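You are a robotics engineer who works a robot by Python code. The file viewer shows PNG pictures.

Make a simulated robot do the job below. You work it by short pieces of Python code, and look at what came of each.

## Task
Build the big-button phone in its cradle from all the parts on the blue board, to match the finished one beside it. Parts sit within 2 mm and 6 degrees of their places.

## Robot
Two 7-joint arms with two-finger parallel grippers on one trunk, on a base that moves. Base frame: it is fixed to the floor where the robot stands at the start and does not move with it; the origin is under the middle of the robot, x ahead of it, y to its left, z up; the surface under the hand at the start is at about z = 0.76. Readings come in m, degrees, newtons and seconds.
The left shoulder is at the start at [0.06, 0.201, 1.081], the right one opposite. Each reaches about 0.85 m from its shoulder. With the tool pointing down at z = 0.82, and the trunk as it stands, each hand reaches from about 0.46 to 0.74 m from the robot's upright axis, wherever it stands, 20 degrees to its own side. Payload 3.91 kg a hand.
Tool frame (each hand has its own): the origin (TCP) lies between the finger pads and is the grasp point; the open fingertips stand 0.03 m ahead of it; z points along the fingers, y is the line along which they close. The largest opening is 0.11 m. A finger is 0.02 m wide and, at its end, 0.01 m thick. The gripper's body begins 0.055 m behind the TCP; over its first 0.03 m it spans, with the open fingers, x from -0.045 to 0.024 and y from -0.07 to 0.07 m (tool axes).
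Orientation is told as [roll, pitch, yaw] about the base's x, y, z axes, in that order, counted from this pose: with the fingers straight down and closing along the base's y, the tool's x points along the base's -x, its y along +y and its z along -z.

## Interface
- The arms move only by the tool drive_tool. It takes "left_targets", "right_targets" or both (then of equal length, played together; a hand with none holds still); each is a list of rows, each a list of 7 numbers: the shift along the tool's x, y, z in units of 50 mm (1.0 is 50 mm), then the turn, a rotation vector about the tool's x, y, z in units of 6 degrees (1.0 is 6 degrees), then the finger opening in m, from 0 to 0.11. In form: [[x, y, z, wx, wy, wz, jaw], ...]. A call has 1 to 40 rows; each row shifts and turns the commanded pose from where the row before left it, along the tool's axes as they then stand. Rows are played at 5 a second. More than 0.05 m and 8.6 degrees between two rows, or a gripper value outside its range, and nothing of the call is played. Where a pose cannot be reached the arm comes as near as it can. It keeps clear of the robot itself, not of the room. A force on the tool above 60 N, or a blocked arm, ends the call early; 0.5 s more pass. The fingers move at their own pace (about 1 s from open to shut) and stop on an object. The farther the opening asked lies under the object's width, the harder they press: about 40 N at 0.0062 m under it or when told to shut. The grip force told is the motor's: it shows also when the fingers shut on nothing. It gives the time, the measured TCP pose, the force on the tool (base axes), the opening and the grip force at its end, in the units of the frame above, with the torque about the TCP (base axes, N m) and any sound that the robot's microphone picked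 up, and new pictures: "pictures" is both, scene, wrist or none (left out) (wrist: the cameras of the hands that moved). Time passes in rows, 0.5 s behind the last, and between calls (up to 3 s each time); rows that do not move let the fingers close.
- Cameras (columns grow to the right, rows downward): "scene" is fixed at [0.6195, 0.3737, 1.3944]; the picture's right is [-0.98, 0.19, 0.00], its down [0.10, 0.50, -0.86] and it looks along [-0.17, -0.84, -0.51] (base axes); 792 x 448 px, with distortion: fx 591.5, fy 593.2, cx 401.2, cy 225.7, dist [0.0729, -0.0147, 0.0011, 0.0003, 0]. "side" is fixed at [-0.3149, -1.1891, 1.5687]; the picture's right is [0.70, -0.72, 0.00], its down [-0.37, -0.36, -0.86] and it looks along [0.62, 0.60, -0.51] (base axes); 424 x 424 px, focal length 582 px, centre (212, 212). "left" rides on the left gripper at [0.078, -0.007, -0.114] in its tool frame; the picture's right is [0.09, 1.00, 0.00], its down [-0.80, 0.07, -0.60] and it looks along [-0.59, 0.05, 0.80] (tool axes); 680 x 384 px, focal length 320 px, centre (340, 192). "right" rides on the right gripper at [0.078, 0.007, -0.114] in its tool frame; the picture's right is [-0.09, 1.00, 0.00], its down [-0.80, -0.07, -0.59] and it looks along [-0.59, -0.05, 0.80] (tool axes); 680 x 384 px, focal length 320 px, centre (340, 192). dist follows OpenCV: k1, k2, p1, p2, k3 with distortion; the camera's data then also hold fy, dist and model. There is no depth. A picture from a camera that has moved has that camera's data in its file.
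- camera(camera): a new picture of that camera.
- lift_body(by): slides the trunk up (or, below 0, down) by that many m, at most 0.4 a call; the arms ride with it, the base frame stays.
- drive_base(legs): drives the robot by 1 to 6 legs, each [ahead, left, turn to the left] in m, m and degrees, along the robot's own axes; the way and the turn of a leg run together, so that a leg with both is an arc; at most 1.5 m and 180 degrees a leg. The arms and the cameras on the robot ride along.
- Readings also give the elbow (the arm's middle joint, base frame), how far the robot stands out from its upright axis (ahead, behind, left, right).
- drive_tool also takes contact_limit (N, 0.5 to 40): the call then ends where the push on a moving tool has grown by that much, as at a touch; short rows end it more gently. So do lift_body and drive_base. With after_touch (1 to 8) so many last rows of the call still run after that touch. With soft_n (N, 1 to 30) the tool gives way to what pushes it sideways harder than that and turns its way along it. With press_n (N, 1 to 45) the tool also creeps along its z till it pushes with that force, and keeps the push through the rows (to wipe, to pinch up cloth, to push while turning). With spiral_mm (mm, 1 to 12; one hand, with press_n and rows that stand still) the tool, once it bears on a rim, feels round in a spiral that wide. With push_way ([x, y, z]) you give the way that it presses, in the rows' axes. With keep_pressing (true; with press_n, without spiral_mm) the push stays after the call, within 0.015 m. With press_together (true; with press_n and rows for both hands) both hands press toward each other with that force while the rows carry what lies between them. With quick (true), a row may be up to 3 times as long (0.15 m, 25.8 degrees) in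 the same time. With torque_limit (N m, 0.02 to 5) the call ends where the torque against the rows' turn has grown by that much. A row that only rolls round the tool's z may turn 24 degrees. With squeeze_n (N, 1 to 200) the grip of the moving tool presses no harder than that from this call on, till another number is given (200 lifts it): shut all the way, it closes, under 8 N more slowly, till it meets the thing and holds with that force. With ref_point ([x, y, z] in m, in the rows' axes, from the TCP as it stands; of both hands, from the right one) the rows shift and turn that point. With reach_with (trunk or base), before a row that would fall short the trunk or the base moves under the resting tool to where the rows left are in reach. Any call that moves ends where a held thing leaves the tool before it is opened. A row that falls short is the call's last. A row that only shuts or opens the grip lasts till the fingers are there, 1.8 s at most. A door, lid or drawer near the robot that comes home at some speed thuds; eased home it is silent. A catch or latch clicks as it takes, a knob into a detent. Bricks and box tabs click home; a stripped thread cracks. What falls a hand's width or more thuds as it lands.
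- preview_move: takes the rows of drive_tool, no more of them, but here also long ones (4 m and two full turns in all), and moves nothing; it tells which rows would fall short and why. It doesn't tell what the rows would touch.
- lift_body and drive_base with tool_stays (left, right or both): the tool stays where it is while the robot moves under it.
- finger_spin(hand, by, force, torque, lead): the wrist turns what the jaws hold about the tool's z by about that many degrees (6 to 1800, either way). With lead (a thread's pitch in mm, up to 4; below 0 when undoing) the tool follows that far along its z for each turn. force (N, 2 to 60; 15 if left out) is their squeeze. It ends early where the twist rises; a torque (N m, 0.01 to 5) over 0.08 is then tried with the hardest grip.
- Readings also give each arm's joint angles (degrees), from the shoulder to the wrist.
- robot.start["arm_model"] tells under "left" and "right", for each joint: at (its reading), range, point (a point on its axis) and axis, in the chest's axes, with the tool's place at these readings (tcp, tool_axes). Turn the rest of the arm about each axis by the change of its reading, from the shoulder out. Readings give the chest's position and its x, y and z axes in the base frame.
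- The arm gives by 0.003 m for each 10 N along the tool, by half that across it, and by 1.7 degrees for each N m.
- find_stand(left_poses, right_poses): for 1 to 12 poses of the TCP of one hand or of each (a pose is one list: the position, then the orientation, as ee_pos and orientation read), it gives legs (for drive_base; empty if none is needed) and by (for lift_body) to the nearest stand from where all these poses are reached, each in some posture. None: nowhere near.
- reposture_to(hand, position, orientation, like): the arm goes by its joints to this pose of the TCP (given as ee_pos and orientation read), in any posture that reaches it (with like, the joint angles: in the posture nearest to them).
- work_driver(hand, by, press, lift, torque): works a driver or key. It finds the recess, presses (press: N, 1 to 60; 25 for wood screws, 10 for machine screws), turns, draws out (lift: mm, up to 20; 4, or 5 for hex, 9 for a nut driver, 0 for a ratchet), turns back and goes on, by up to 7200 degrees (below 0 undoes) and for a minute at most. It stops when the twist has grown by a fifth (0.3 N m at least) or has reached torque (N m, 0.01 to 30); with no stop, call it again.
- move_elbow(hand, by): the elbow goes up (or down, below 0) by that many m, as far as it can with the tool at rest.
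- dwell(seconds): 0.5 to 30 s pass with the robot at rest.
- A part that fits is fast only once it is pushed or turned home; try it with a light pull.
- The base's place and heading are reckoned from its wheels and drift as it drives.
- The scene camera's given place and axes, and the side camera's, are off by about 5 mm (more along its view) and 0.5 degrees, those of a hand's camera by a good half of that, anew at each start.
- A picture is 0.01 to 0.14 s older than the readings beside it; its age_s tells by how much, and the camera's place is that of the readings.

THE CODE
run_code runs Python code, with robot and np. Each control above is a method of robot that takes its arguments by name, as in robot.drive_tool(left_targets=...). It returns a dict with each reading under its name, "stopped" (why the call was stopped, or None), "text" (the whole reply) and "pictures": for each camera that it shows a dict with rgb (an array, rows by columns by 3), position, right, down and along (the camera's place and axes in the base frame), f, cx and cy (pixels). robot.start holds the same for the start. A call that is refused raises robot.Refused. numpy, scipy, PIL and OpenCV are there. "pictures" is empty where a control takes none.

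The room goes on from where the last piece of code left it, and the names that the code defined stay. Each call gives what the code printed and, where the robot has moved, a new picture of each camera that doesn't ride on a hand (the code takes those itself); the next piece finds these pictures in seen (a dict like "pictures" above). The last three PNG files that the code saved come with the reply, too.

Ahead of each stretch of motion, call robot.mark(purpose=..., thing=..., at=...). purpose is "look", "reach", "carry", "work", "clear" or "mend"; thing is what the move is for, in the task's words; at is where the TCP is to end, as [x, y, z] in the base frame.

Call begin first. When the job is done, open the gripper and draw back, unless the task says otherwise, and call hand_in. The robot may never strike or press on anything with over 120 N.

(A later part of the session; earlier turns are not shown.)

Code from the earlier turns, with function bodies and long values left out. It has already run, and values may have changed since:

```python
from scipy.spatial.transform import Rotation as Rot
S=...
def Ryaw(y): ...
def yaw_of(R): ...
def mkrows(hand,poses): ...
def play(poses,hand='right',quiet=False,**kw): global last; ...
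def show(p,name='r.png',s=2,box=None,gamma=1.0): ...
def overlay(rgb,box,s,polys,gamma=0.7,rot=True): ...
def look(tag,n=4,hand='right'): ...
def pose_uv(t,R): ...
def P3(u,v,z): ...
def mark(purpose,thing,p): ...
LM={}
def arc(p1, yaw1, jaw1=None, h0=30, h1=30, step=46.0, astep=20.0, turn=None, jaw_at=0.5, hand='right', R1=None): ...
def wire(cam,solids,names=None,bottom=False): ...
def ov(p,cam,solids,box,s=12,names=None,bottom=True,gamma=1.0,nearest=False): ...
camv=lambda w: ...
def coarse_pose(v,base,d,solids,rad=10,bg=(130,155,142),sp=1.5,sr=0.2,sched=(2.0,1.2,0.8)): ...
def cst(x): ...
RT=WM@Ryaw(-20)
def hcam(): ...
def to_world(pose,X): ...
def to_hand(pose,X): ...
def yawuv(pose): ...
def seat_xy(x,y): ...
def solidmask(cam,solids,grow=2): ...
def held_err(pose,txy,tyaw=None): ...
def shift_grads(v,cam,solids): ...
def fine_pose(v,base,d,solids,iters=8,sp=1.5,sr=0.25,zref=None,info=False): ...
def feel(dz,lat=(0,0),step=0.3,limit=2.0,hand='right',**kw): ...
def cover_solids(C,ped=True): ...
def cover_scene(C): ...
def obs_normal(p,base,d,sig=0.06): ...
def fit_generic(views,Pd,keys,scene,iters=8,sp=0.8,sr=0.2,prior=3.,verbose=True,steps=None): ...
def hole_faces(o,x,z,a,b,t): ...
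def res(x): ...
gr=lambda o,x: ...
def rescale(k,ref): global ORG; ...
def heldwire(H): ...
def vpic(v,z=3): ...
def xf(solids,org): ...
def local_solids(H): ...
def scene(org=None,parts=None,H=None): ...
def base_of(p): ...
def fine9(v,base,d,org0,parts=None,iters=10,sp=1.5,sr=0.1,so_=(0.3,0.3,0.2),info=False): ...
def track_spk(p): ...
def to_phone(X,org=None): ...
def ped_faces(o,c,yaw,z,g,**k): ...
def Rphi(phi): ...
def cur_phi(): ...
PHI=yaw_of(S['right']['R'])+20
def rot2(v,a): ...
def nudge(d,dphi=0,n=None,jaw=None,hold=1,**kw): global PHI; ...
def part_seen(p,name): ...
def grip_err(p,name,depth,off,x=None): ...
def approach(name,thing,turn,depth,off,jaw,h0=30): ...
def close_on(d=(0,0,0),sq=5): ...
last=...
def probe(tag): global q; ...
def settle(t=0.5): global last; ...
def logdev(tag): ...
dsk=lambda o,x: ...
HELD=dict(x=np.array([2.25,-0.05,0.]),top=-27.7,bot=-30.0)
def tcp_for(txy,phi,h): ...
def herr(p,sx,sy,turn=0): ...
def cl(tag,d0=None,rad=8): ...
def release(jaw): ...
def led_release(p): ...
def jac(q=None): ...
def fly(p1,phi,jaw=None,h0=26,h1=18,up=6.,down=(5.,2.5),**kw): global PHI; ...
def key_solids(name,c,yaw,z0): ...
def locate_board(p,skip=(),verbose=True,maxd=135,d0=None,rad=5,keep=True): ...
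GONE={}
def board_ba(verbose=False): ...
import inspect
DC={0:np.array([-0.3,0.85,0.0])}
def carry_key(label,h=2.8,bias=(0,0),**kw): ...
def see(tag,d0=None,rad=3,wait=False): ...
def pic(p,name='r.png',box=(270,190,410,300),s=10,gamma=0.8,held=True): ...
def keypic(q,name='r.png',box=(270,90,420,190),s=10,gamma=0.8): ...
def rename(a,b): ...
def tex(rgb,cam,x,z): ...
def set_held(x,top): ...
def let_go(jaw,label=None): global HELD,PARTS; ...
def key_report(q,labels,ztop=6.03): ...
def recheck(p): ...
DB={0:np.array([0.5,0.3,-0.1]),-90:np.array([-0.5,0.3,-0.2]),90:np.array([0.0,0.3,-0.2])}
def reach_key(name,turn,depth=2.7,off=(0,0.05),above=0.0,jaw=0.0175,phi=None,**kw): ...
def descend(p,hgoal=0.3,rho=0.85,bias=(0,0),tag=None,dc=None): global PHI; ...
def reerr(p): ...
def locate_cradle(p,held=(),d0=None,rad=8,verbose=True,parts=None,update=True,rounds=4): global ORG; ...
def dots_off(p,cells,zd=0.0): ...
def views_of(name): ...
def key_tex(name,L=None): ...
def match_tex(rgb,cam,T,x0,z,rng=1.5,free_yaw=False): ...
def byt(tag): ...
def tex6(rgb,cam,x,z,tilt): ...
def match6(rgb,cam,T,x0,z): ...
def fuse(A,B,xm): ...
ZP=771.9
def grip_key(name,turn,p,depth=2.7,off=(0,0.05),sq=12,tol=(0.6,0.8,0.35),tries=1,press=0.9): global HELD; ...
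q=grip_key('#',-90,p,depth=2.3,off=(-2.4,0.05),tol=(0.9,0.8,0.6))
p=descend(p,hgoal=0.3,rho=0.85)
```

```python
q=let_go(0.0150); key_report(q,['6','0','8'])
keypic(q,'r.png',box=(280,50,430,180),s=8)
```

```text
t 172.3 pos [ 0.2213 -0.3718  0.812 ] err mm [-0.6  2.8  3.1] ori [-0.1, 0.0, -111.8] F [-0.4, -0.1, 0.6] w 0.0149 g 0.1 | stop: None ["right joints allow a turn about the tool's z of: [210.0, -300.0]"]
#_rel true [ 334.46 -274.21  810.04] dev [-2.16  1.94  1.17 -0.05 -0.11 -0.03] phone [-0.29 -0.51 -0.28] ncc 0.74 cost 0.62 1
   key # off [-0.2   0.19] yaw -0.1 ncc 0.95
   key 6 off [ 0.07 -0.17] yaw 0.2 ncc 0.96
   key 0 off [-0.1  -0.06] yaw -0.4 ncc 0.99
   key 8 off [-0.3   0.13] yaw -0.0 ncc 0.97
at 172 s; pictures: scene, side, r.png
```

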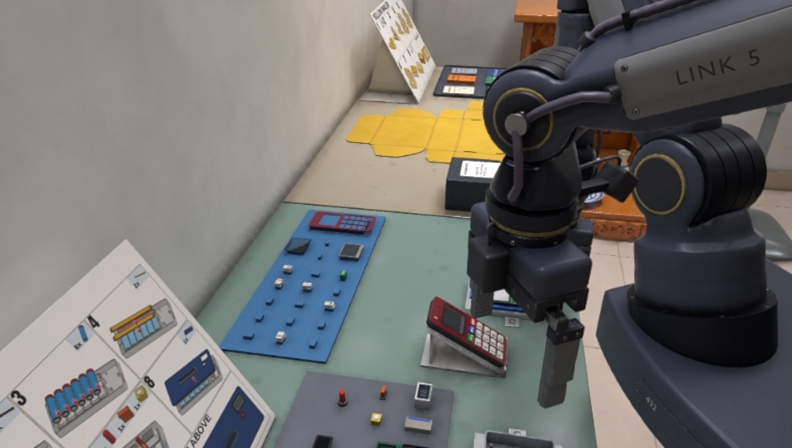

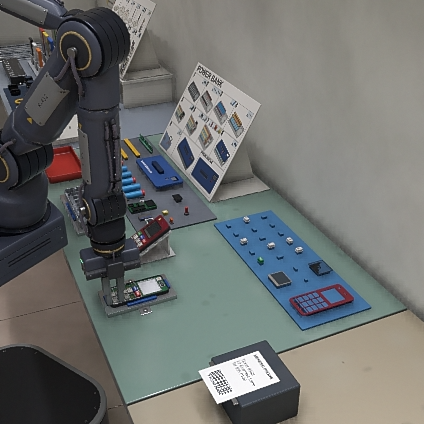

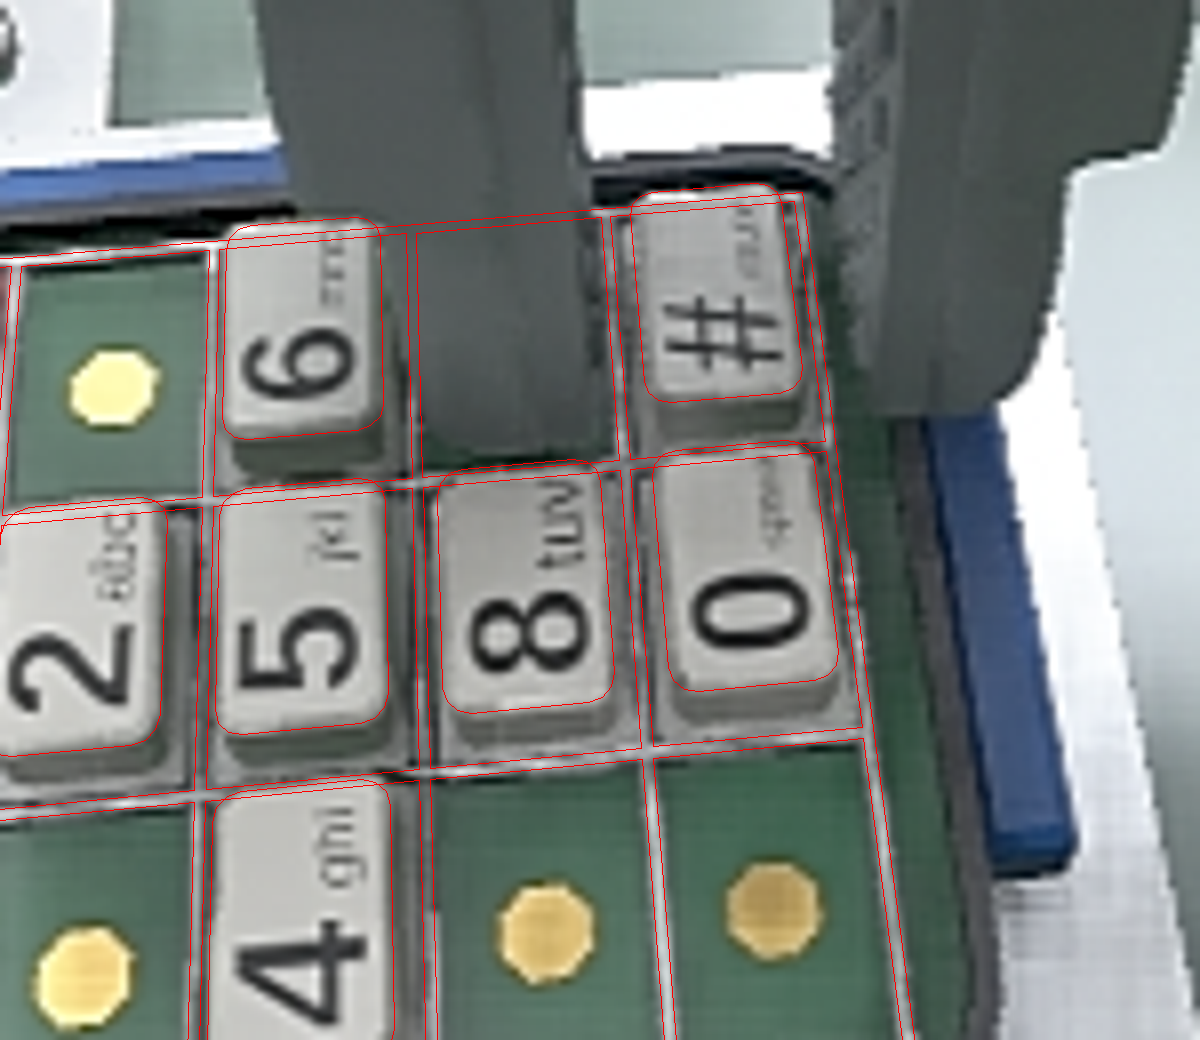

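```python
def unbias(p=None):
    x,c=match_tex(p['rgb'],hcam(),HELD['T'],HELD['x'],HELD['top']-0.5,rng=0.9); set_held([x[0],0.5*x[1],HELD['x'][2]],HELD['top']-0.5); print('   in hand',HELD['x'].round(2),'depth %.2f ncc %.2f'%(30+HELD['top'],c)); reerr(p)
p,e=reach_key('*',-90,depth=2.3,off=(2.2,0.05),jaw=0.019)
q=grip_key('*',-90,p,depth=2.3,off=(2.2,0.05),tol=(1.0,0.9,0.6))
overlay(q['rgb'],(300,105,390,170),10,heldwire(HELD),0.7).save('r2.png')
assert 0.0080<last['right_width']<0.0100 and 1.5<30+HELD['top']<3.7 and HELD['x'][0]>0.4
DC[-90]=np.array([-1.6,1.7,1.6])
p=carry_key('*',h=3.3); unbias(p)
pic(p,'r.png',box=(280,95,410,180),s=10,gamma=0.6)
```

```text
t 176.4 pos [ 0.6157 -0.4649  0.8054] err mm [-0.3  2.7  1.1] ori [0.1, 0.0, -21.7] F [-0.6, -0.4, -0.7] w 0.0188 g 0.0 | stop: None ["right joints allow a turn about the tool's z of: [210.0, -190.0]"]
*_at true [ 739.23 -227.91  804.84] dev [ 0.43  0.78  0.58  0.03 -0.05 -0.01] n 8 rms 0.36  
to go [ 0.02 -0.25  1.12] seen dyaw -0.3
*_at2 true [ 738.4  -227.31  806.06] dev [-0.27  1.56  0.87  0.14 -0.01 -0.01] n 8 rms 0.21  
   to go [ 0.62 -0.85 -0.1 ]
t 179.3 pos [ 0.6155 -0.4665  0.8054] err mm [-0.3  1.2  1.1] ori [0.1, 0.3, -21.3] F [0.5, -0.3, 0.7] w 0.0085 g 18.2 | stop: None ["right joints allow a turn about the tool's z of: [210.0, -190.0]"]
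*_held true [ 738.97 -227.63  805.99] dev [0.3  1.24 1.7  0.   0.   0.02] n 6 rms 0.09  
in hand: before [  2.84  -0.78 -27.8 ] after [  2.4   -0.51 -27.72] fz 0.7 label [ 2.43  0.03 90.  ] ncc 0.93 -> x 2.43 depth 2.28 yaw before -0.03
t 183.4 pos [ 0.2351 -0.3341  0.8148] err mm [-1.1  3.4  2. ] ori [0.2, 0.0, -111.5] F [-0.4, -1.1, 1.0] w 0.0085 g 18.6 | stop: None ["right joints allow a turn about the tool's z of: [200.0, -300.0]"]
*_pre true [ 336.12 -234.78  813.91] dev [-1.31  1.59  1.08 -0.14 -0.17  0.08] phone [-0.34 -0.88 -0.22] ncc 0.82 cost 0.62 1
   to go (u,v), height, dyaw [-0.36 -0.26  2.78  0.15]
   in hand [ 2.59  0.01 90.  ] depth 1.78 ncc 0.94
   now to go [-0.36 -0.11  2.28  0.15]
at 183 s; pictures: scene, side, r2.png, r.png
```

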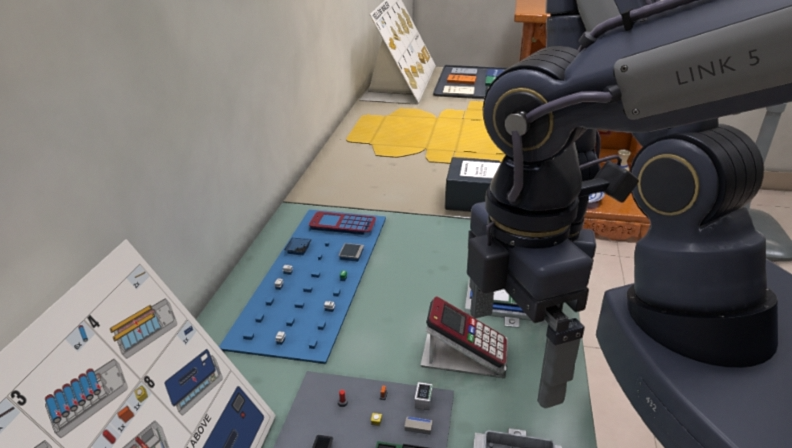

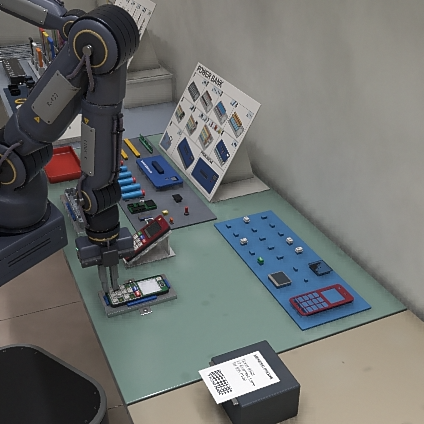

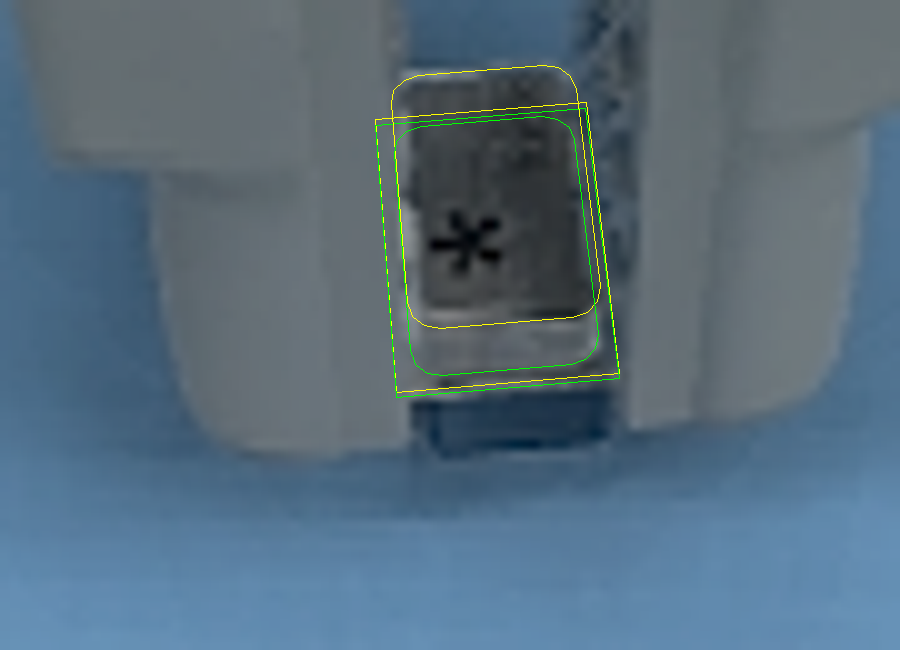

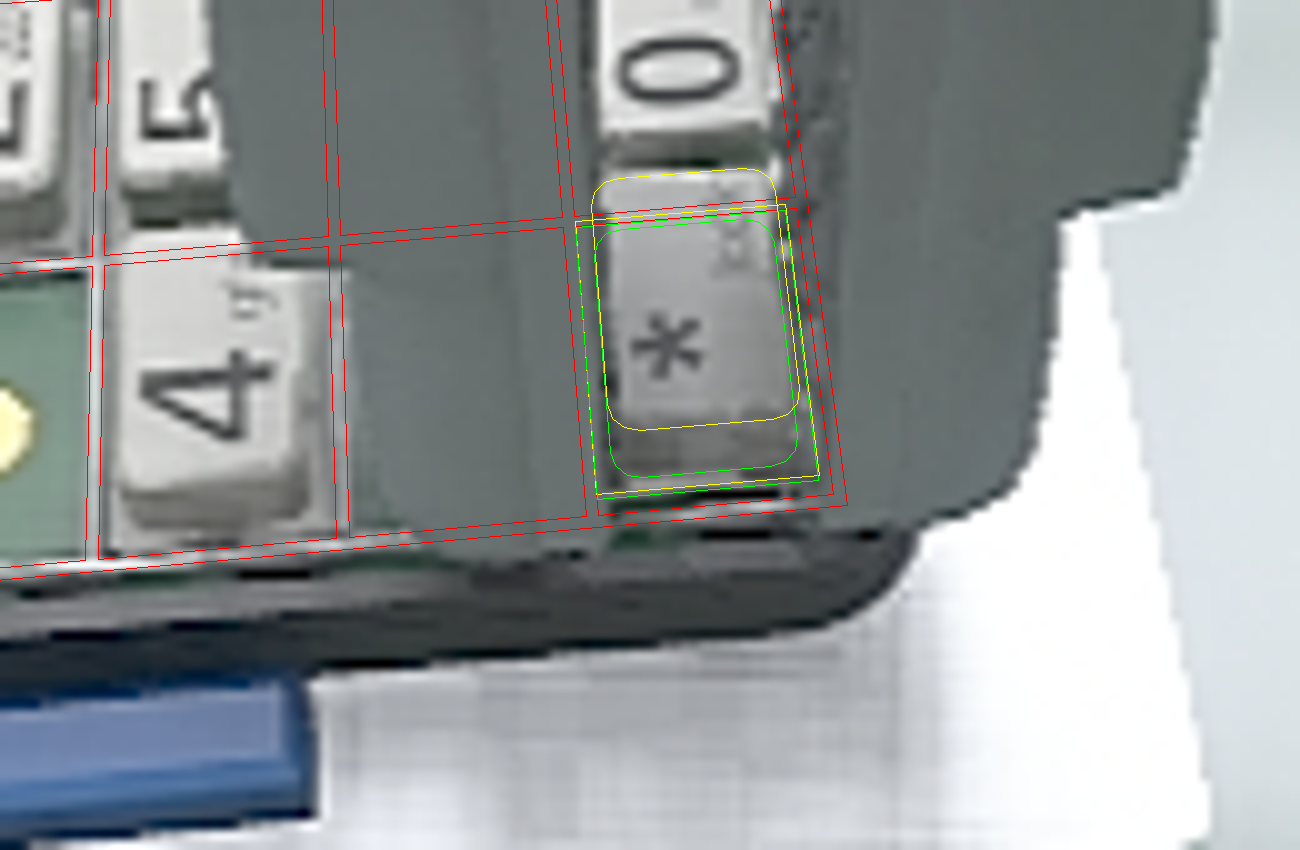

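```python
p=descend(p,hgoal=0.1,rho=0.85); recheck(p)
```

```text
t 184.3 pos [ 0.2362 -0.3349  0.8131] err mm [0.3 2.6 2.5] ori [0.2, 0.0, -111.5] F [-0.3, 0.8, -0.5] w 0.0085 g 18.7 | stop: None ["right joints allow a turn about the tool's z of: [200.0, -300.0]"]
*_dn true [ 336.37 -235.12  812.24] dev [-0.75  1.37  1.66 -0.1  -0.14  0.01] phone [ 0.14 -0.86 -0.28] ncc 0.80 cost 0.60 1
   to go (u,v), height, dyaw [-0.12  0.28  0.6   0.03]
   label in hand [ 2.58  0.   89.45] ncc 0.94 model [ 2.59  0.01 90.  ]
at 184 s; pictures: scene, side
```

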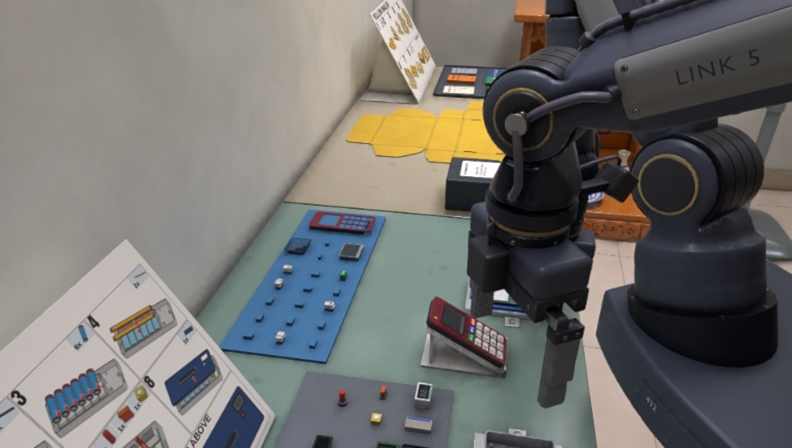

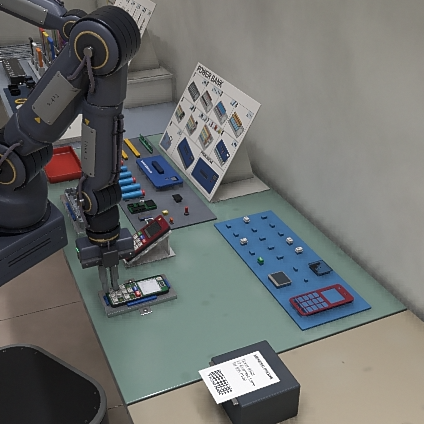

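```python
q=let_go(0.0150); key_report(q,['4','0'])
keypic(q,'r.png',box=(280,70,430,190),s=8)
DB[-90]=np.array([-0.6,0.2,1.3])
p,e=reach_key('CALL',90,depth=2.3,off=(-2.3,0.05),jaw=0.019)
print(PHI)
show(p,'r2.png',s=2,box=(0,0,680,300))
```

```text
t 185.1 pos [ 0.2363 -0.3347  0.8128] err mm [0.4 2.8 2.2] ori [0.1, 0.0, -111.5] F [0.9, -0.2, 0.4] w 0.0146 g 0.1 | stop: None ["right joints allow a turn about the tool's z of: [200.0, -300.0]"]
*_rel true [ 336.44 -234.95  811.79] dev [-0.68  1.54  1.21 -0.14 -0.14  0.  ] phone [ 0.23 -0.88 -0.25] ncc 0.83 cost 0.62 1
   key * off [0.11 0.19] yaw -0.2 ncc 0.98
   key 4 off [-0.18 -0.23] yaw 0.7 ncc 0.83
   key 0 off [-0.11 -0.12] yaw -0.3 ncc 0.99
t 188.4 pos [ 0.5523 -0.4903  0.8061] err mm [-0.6  1.8  1.4] ori [0.1, 0.0, -111.5] F [0.4, -0.2, 0.2] w 0.0185 g 0.0 | stop: None ["right joints allow a turn about the tool's z of: [130.0, -280.0]"]
CALL_at true [ 687.74 -272.93  805.66] dev [-0.19  0.42  1.   -0.   -0.06  0.04] n 4 rms 0.41 dropped ['p*']
to go [-0.66 -0.37  0.29] seen dyaw -0.53
-91.26167855660537
at 188 s; pictures: scene, side, r.png, r2.png
```

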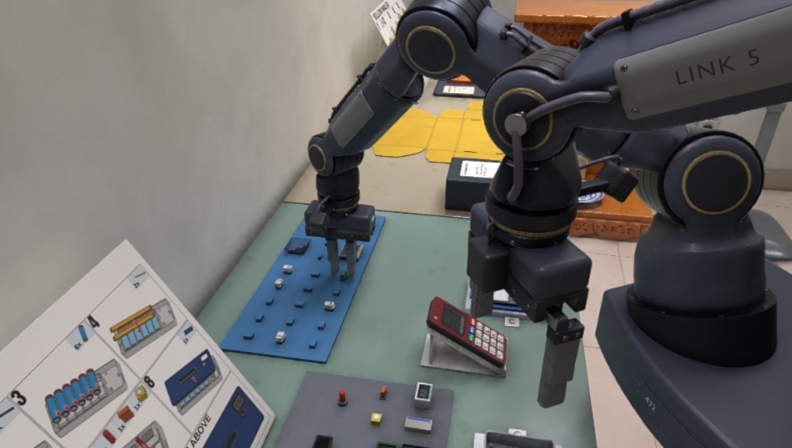

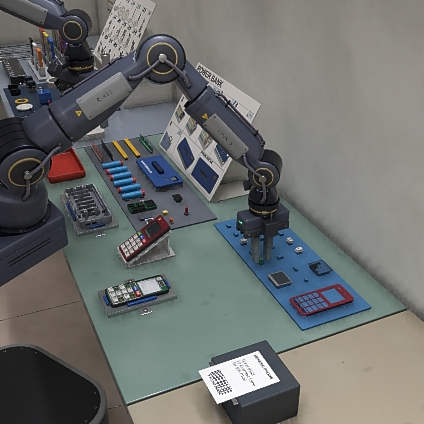

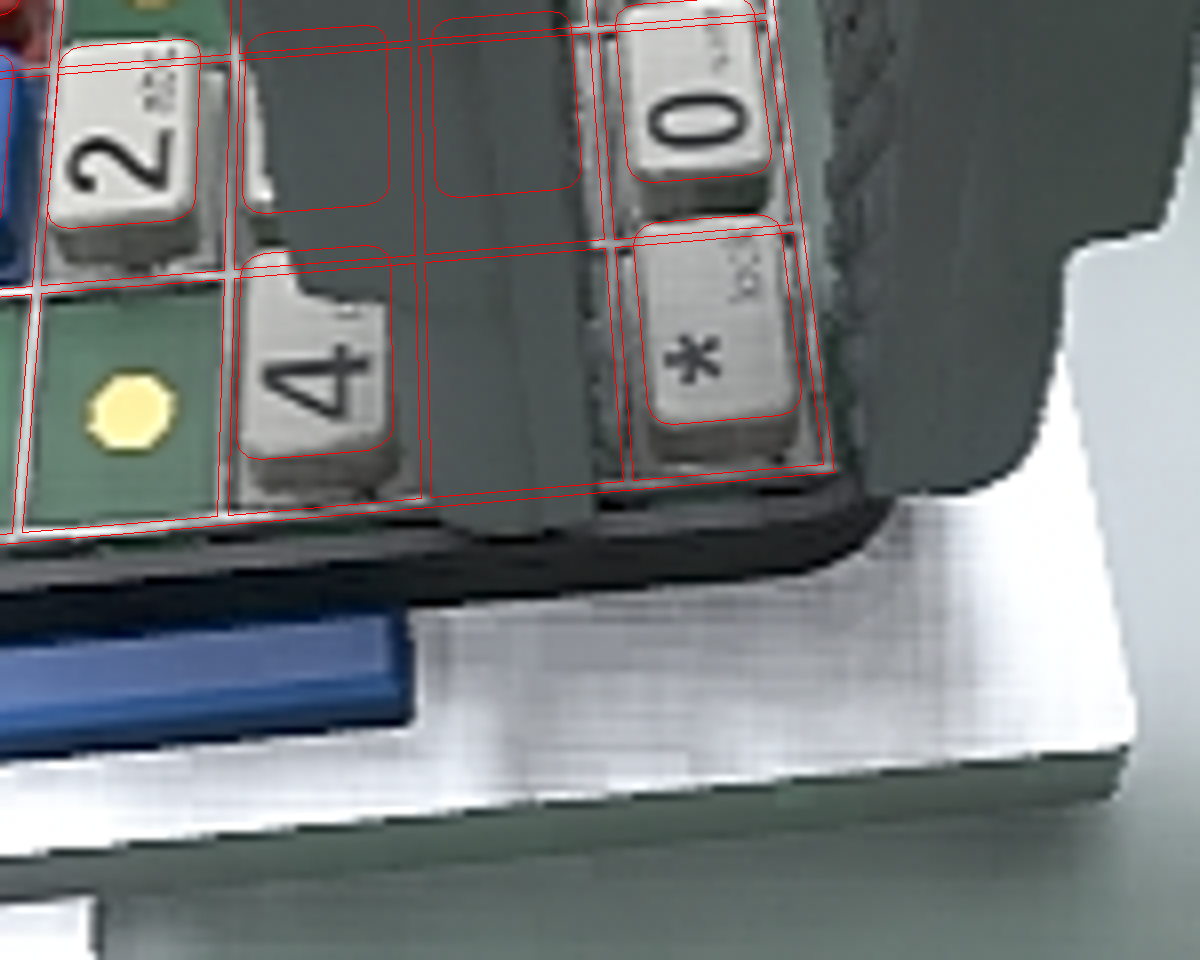

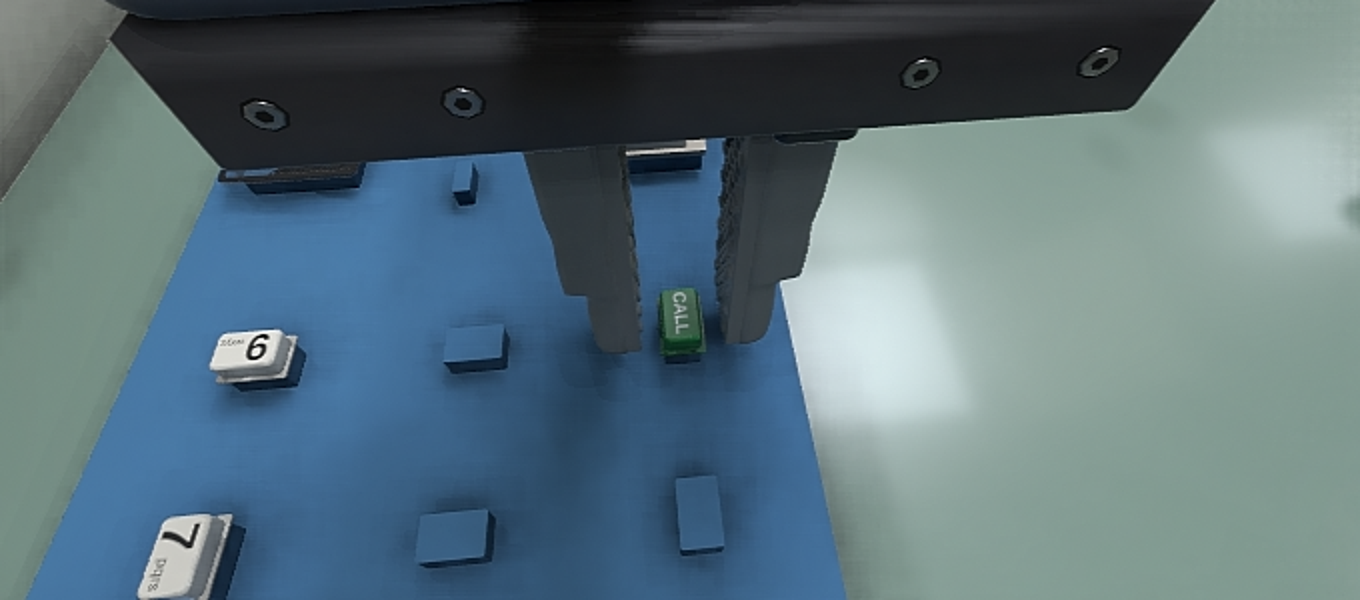

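```python
for k in ('p*','p4'): LM[k]['n']=0
locate_board(p,d0=p['d'],rad=2); print(list(p['obs']))
q=grip_key('CALL',90,p,depth=2.3,off=(-2.3,0.05),tol=(1.0,0.9,0.6))
overlay(q['rgb'],(300,100,390,165),10,heldwire(HELD),0.7).save('r2.png')
assert 0.0080<last['right_width']<0.0100 and 1.5<30+HELD['top']<3.7 and HELD['x'][0]<-0.6
DC[90]=np.array([0.5,1.5,1.4])
p=carry_key('CALL',h=3.8); unbias(p)
pic(p,'r.png',box=(280,90,410,175),s=10,gamma=0.6); show(p,'r3.png',s=2,box=(0,0,680,300))
```

```text
CALL_at true [ 687.93 -272.92  805.52] dev [ 0.01  0.42  0.86  0.01 -0.02 -0.04] n 5 rms 0.82  
['CALL', '9', 'p0', 'p4', 'p*']
t 190.9 pos [ 0.5512 -0.4917  0.8057] err mm [-1.7  0.4  1.9] ori [-0.3, 0.1, -111.6] F [0.2, -0.1, -0.2] w 0.0086 g 20.5 | stop: None ["right joints allow a turn about the tool's z of: [130.0, -280.0]"]
CALL_held true [ 687.4  -273.08  804.93] dev [-0.52  0.27  1.17  0.02  0.04  0.09] n 4 rms 0.10  
in hand: before [ -2.04  -0.27 -27.41] after [ -2.2    0.18 -26.68] fz -0.2 label [ -1.28  -0.   -90.  ] ncc 0.84 -> x -1.32 depth 3.39 yaw before 0.13
t 197.0 pos [ 0.2806 -0.3552  0.814 ] err mm [-0.2  1.3  1.6] ori [0.3, -0.2, 68.2] F [-0.9, 0.0, -0.1] w 0.0086 g 20.2 | stop: None ["right joints allow a turn about the tool's z of: [360.0, -140.0]"]
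CALL_pre true [ 385.23 -236.58  813.41] dev [-0.58  2.33  0.99  0.1  -0.03 -0.09] phone [-0.01 -0.78 -0.39] ncc 0.66 cost 0.58 3
   to go (u,v), height, dyaw [ 0.95 -0.95  3.38  0.45]
   in hand [ -1.08  -0.01 -90.  ] depth 2.89 ncc 0.94
   now to go [ 0.93 -1.18  2.88  0.45]
at 197 s; pictures: scene, side, r2.png, r.png, r3.png
```

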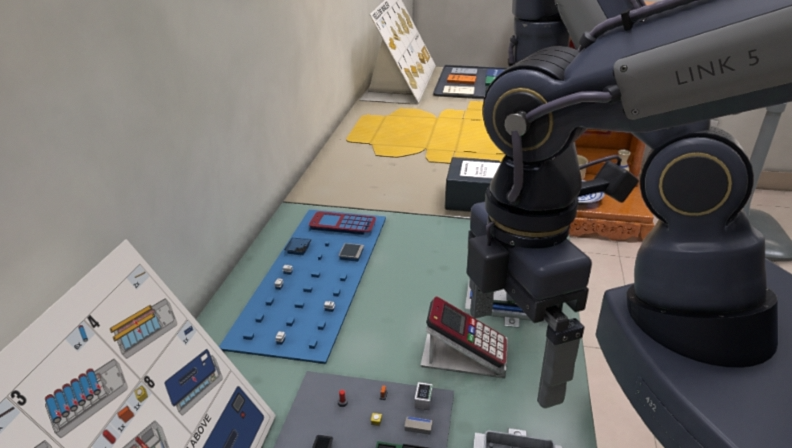

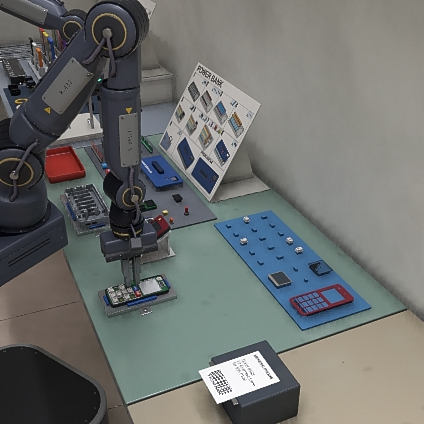

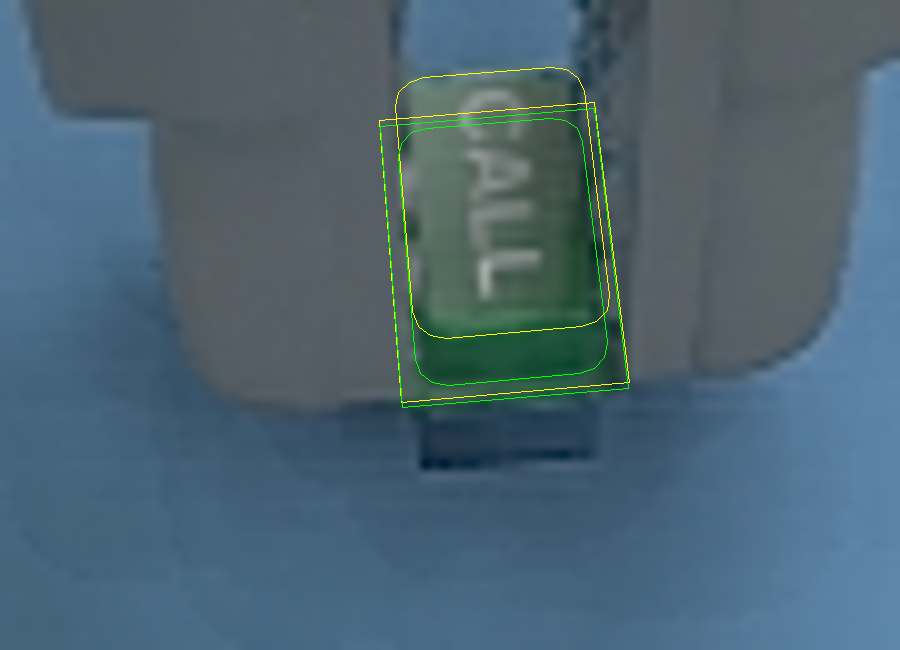

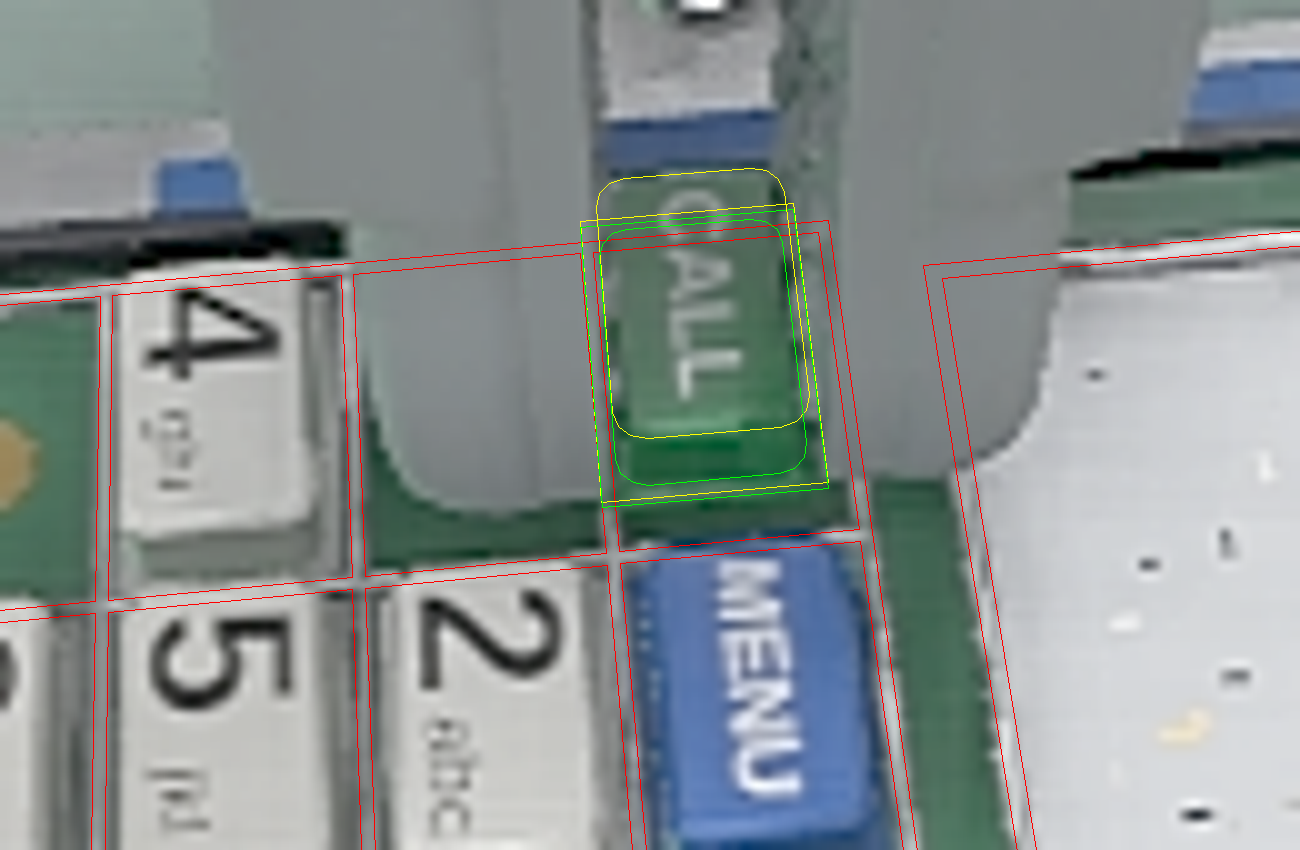

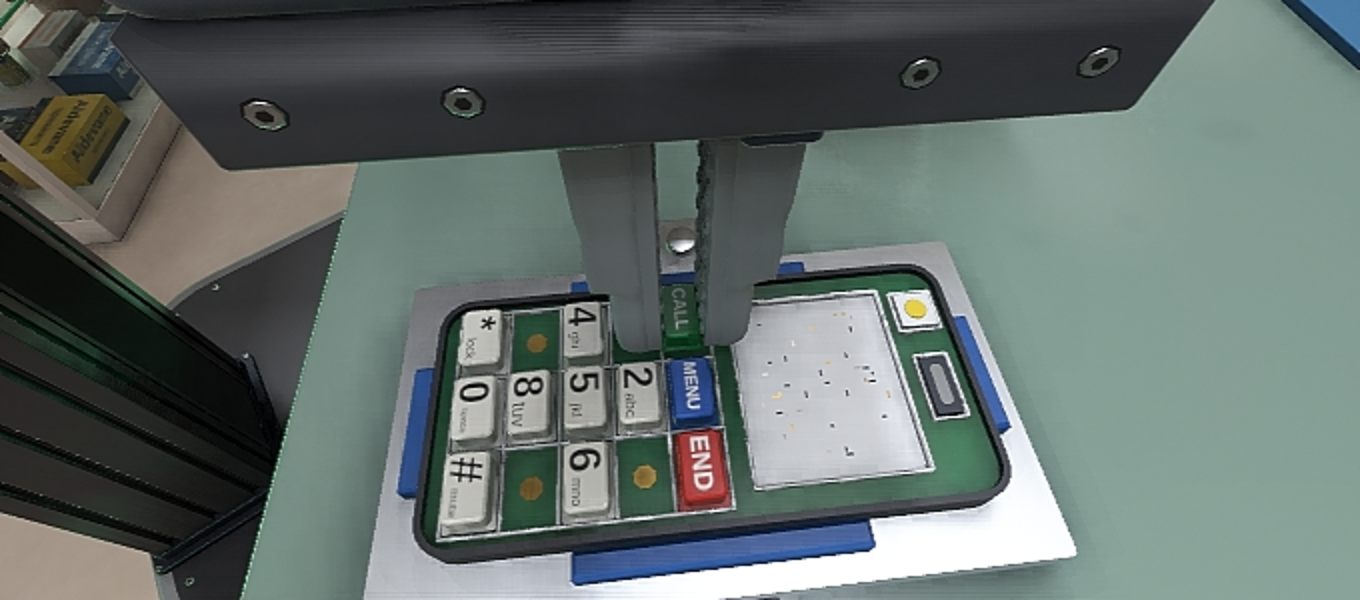

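```python
locate_cradle(p,HELD['solids'],p['d'],rad=0); reerr(p); key_report(p,['*','0','#','8','4','5','6','2','MENU','END']); print(dots_off(p,['7','9','3']))
DC[90]=np.array([-0.4,2.0,1.2])
p=descend(p,hgoal=0.1,rho=0.8); recheck(p)
```

```text
CALL_pre true [ 385.24 -236.54  813.41] dev [-0.57  2.37  0.99  0.11 -0.04 -0.11] phone [-0.   -0.75 -0.43] ncc 0.68 cost 0.59 0
   now to go [ 0.93 -1.2   2.88  0.44]
   key * off [0.19 0.37] yaw 0.4 ncc 0.97
   key 0 off [-0.04  0.05] yaw 0.2 ncc 0.99
   key # off [-0.14  0.35] yaw 0.2 ncc 0.97
   key 8 off [-0.29  0.31] yaw -0.1 ncc 0.96
   key 4 off [-0.21 -0.03] yaw -0.1 ncc 0.96
   key 5 off [0.1  0.03] yaw -0.2 ncc 0.98
   key 6 off [0.09 0.01] yaw 0.2 ncc 0.96
   key 2 off [0.29 0.16] yaw 0.2 ncc 0.96
   key MENU off [-0.09 -0.05] yaw 0.3 ncc 0.91
   key END off [-0.04 -0.02] yaw -0.1 ncc 0.99
{'7': (0.03, 0.08, 2.52), '9': (0.08, 0.02, 2.55), '3': (0.11, 0.03, 2.57)}
t 198.1 pos [ 0.2806 -0.3567  0.8118] err mm [-0.7  1.1  2.2] ori [0.1, -0.2, 69.0] F [0.0, 0.4, -0.4] w 0.0086 g 21.0 | stop: None ["right joints allow a turn about the tool's z of: [360.0, -130.0]"]
CALL_dn true [ 386.06 -236.87  810.86] dev [-0.66  3.17  1.26  0.07  0.04 -0.02] phone [-0.04  0.01 -0.17] ncc 0.66 cost 0.49 1
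   to go (u,v), height, dyaw [-0.11 -0.01  0.33 -0.28]
   label in hand [ -1.08  -0.04 -89.47] ncc 0.95 model [ -1.08  -0.01 -90.  ]
at 198 s; pictures: scene, side
```

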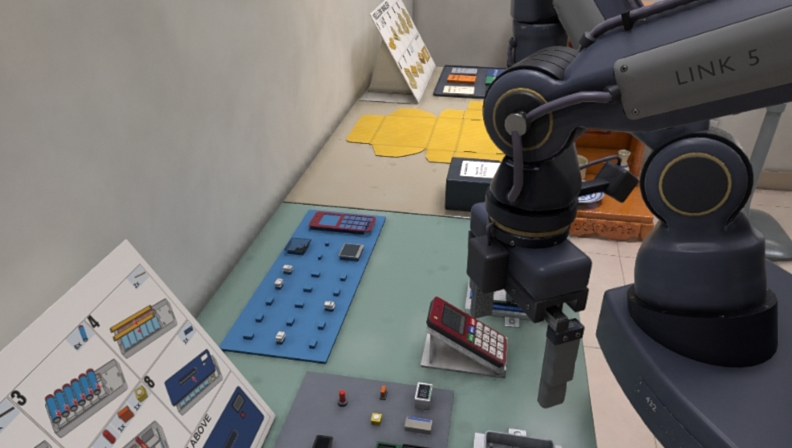

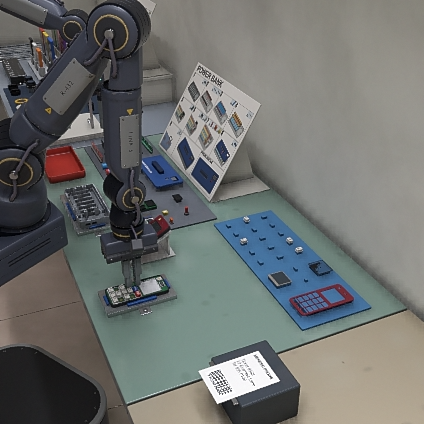

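```python
q=let_go(0.0150); key_report(q,['4','MENU','2'])
keypic(q,'r.png',box=(260,50,420,180),s=8)
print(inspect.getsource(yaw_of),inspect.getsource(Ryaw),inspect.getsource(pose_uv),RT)
TILT=0.0
def Ry(t): return Rot.from_euler('y',t,degrees=True).as_matrix()
def Rphi(phi,tilt=None): return Ryaw(phi-20)@Ry(TILT if tilt is None else tilt)
def Mhand(phi,tilt): return Rot.from_euler('z',phi,degrees=True).as_matrix()@Ry(tilt)
def path(p1,phi,tilt=0.,jaw=None,h0=26,h1=18,up=6.,down=(5.,2.5)):
    s=S['right']; keep=dict(s); poses=[]; p1=np.array(p1,float); j0=s['jaw']; j=j0 if jaw is None else jaw
    if up: poses.append((s['p']+[0,0,up/1000],s['R'],j0)); s['p']=poses[0][0]
    s['R']=Rphi(PHI,0); z=sum(down); turn=phi-PHI; k=1.0 if tilt==TILT else 1.04
    a=arc(p1+[0,0,z],phi-20,None,h0=h0,h1=h1,turn=turn*k); S['right'].update(keep); n=len(a); y=PHI-20; ys=[]
    for x in a: y=y+(yaw_of(x[1])-y+180)%360-180; ys.append(PHI+(y+20-PHI)/k)
    for i,x in enumerate(a):
        g=(i+1)/n; g=3*g*g-2*g**3; poses.append((x[0],Rphi(ys[i] if i<n-1 else phi,TILT+(tilt-TILT)*g),j0 if i<1 else j))
    for d in down: z-=d; poses.append((P3(*(p1+[0,0,z])),poses[-1][1],j))
    return poses
def fly(p1,phi,jaw=None,h0=26,h1=18,up=6.,down=(5.,2.5),tilt=0.,**kw):
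    global PHI,TILT
    r=play(path(p1,phi,tilt,jaw,h0,h1,up,down),**kw); PHI=phi; TILT=tilt; return r
def check(poses):
    rows=mkrows('right',poses); a=np.array(rows); print(len(rows),'rows, max step',(np.linalg.norm(a[:,:3],axis=1).max()*50).round(1),'mm',(np.linalg.norm(a[:,3:6],axis=1).max()*6).round(2),'deg')
    print(robot.preview_move(right_targets=rows)['text'][:700])
print(np.abs(pose_uv(S['right']['p'],Rphi(30,10))[1]@RT.T-Mhand(30,10)).max())
L=LM['7']; phi=L['x'][2]-90; tgt=np.r_[L['x'][:2],L['z']]-Mhand(phi,10)@[0,0,-30+1.3]; print(phi,tgt)
check(path(tgt,phi,10.,0.019))
```

```text
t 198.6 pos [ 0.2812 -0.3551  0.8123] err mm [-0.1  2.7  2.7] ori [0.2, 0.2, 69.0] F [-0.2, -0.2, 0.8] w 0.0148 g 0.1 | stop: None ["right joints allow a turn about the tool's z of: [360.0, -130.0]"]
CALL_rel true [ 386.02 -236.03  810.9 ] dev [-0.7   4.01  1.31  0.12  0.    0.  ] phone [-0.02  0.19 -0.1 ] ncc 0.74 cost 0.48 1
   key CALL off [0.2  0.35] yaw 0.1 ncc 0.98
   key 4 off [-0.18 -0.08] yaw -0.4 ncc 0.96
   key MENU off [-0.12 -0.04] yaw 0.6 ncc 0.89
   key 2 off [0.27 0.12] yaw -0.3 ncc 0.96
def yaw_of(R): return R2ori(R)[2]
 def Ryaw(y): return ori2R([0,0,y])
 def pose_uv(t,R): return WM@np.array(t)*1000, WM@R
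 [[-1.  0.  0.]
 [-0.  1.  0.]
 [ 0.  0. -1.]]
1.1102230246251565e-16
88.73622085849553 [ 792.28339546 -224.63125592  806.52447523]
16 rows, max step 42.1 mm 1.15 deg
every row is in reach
at 199 s; pictures: scene, side, r.png
```

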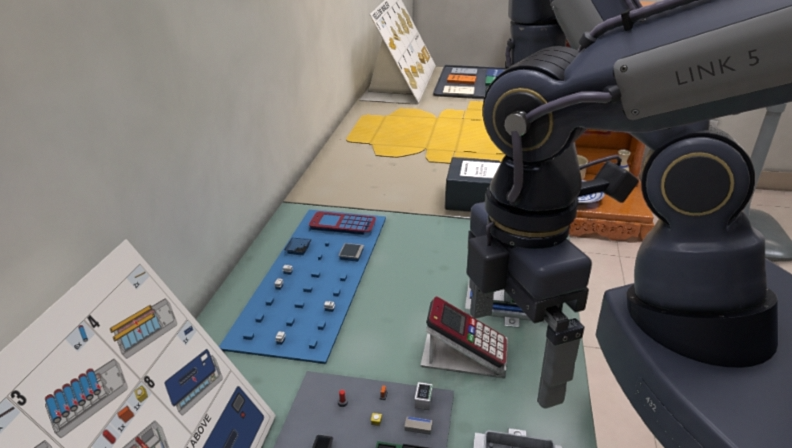

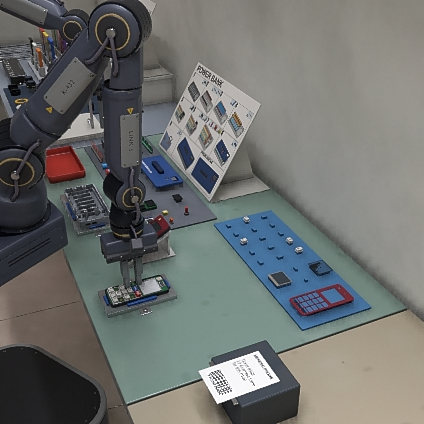

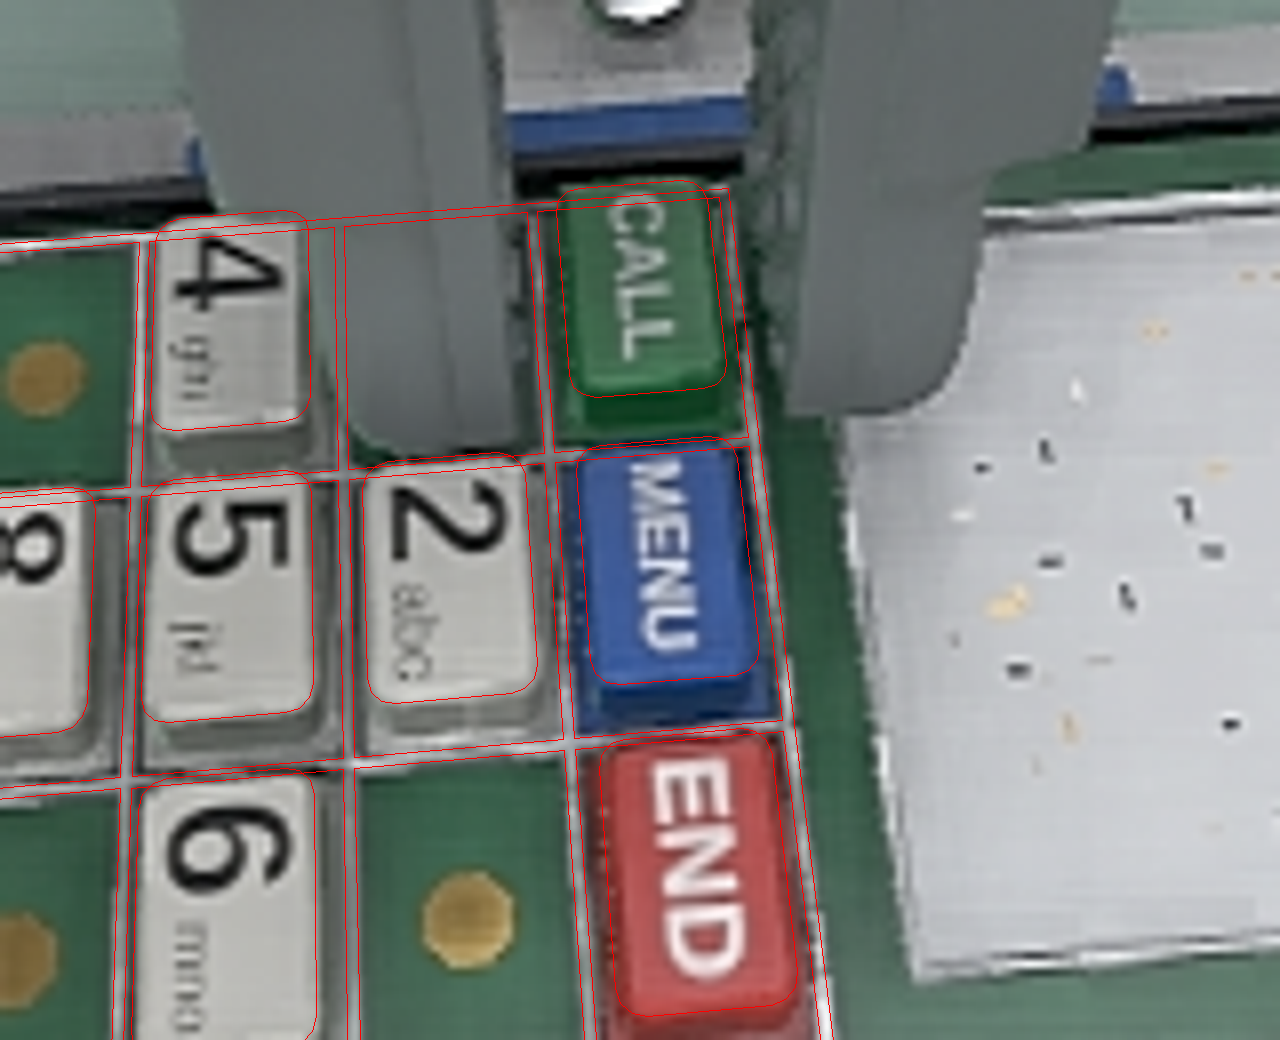

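```python
TH=10.0
def reach_slant(name,depth=1.3,off=(0,0.05),jaw=0.019,turn=-90):
    L=LM[name]; phi=L['x'][2]+turn
    while phi>169: phi-=360
    while phi<-211: phi+=360
    db=DB[int(round(phi/90))*90]; tgt=np.r_[L['x'][:2],L['z']]-Mhand(phi,TH)@[off[0],off[1],-30+depth]
    mark('reach','key %s on the blue board'%name,P3(*tgt))
    fly(tgt-db,phi,jaw,tilt=TH)
    p=look(name+'_at'); locate_board(p,d0=db); e=grip_err(p,name,depth,off,L['x']); print('to go',e.round(2),list(p['obs']),(part_seen(p,name)-L['x']).round(2))
    return p,e
DB[90]=np.array([0.2,1.2,1.1])
p,e=reach_slant('7')
show(p,'r2.png',s=2,box=(0,0,680,300))
```

```text
t 202.8 pos [ 0.6679 -0.4824  0.8073] err mm [0.8 0.7 1.9] ori [-0.1, 9.9, 68.7] F [1.2, 0.6, -0.1] w 0.0187 g 0.1 | stop: None ["right joints allow a turn about the tool's z of: [280.0, -100.0]"]
7_at true [ 792.24 -224.26  807.45] dev [ 0.11  1.57  2.03 -0.05  0.11  0.09] n 8 rms 0.22  
to go [ 0.02 -0.38 -0.93] ['7', '9', 'p5', 'p0', 'p4', 'pEND', 'p*', 'pCALL'] [-0.13  0.11  0.45]
at 203 s; pictures: scene, side, r2.png
```

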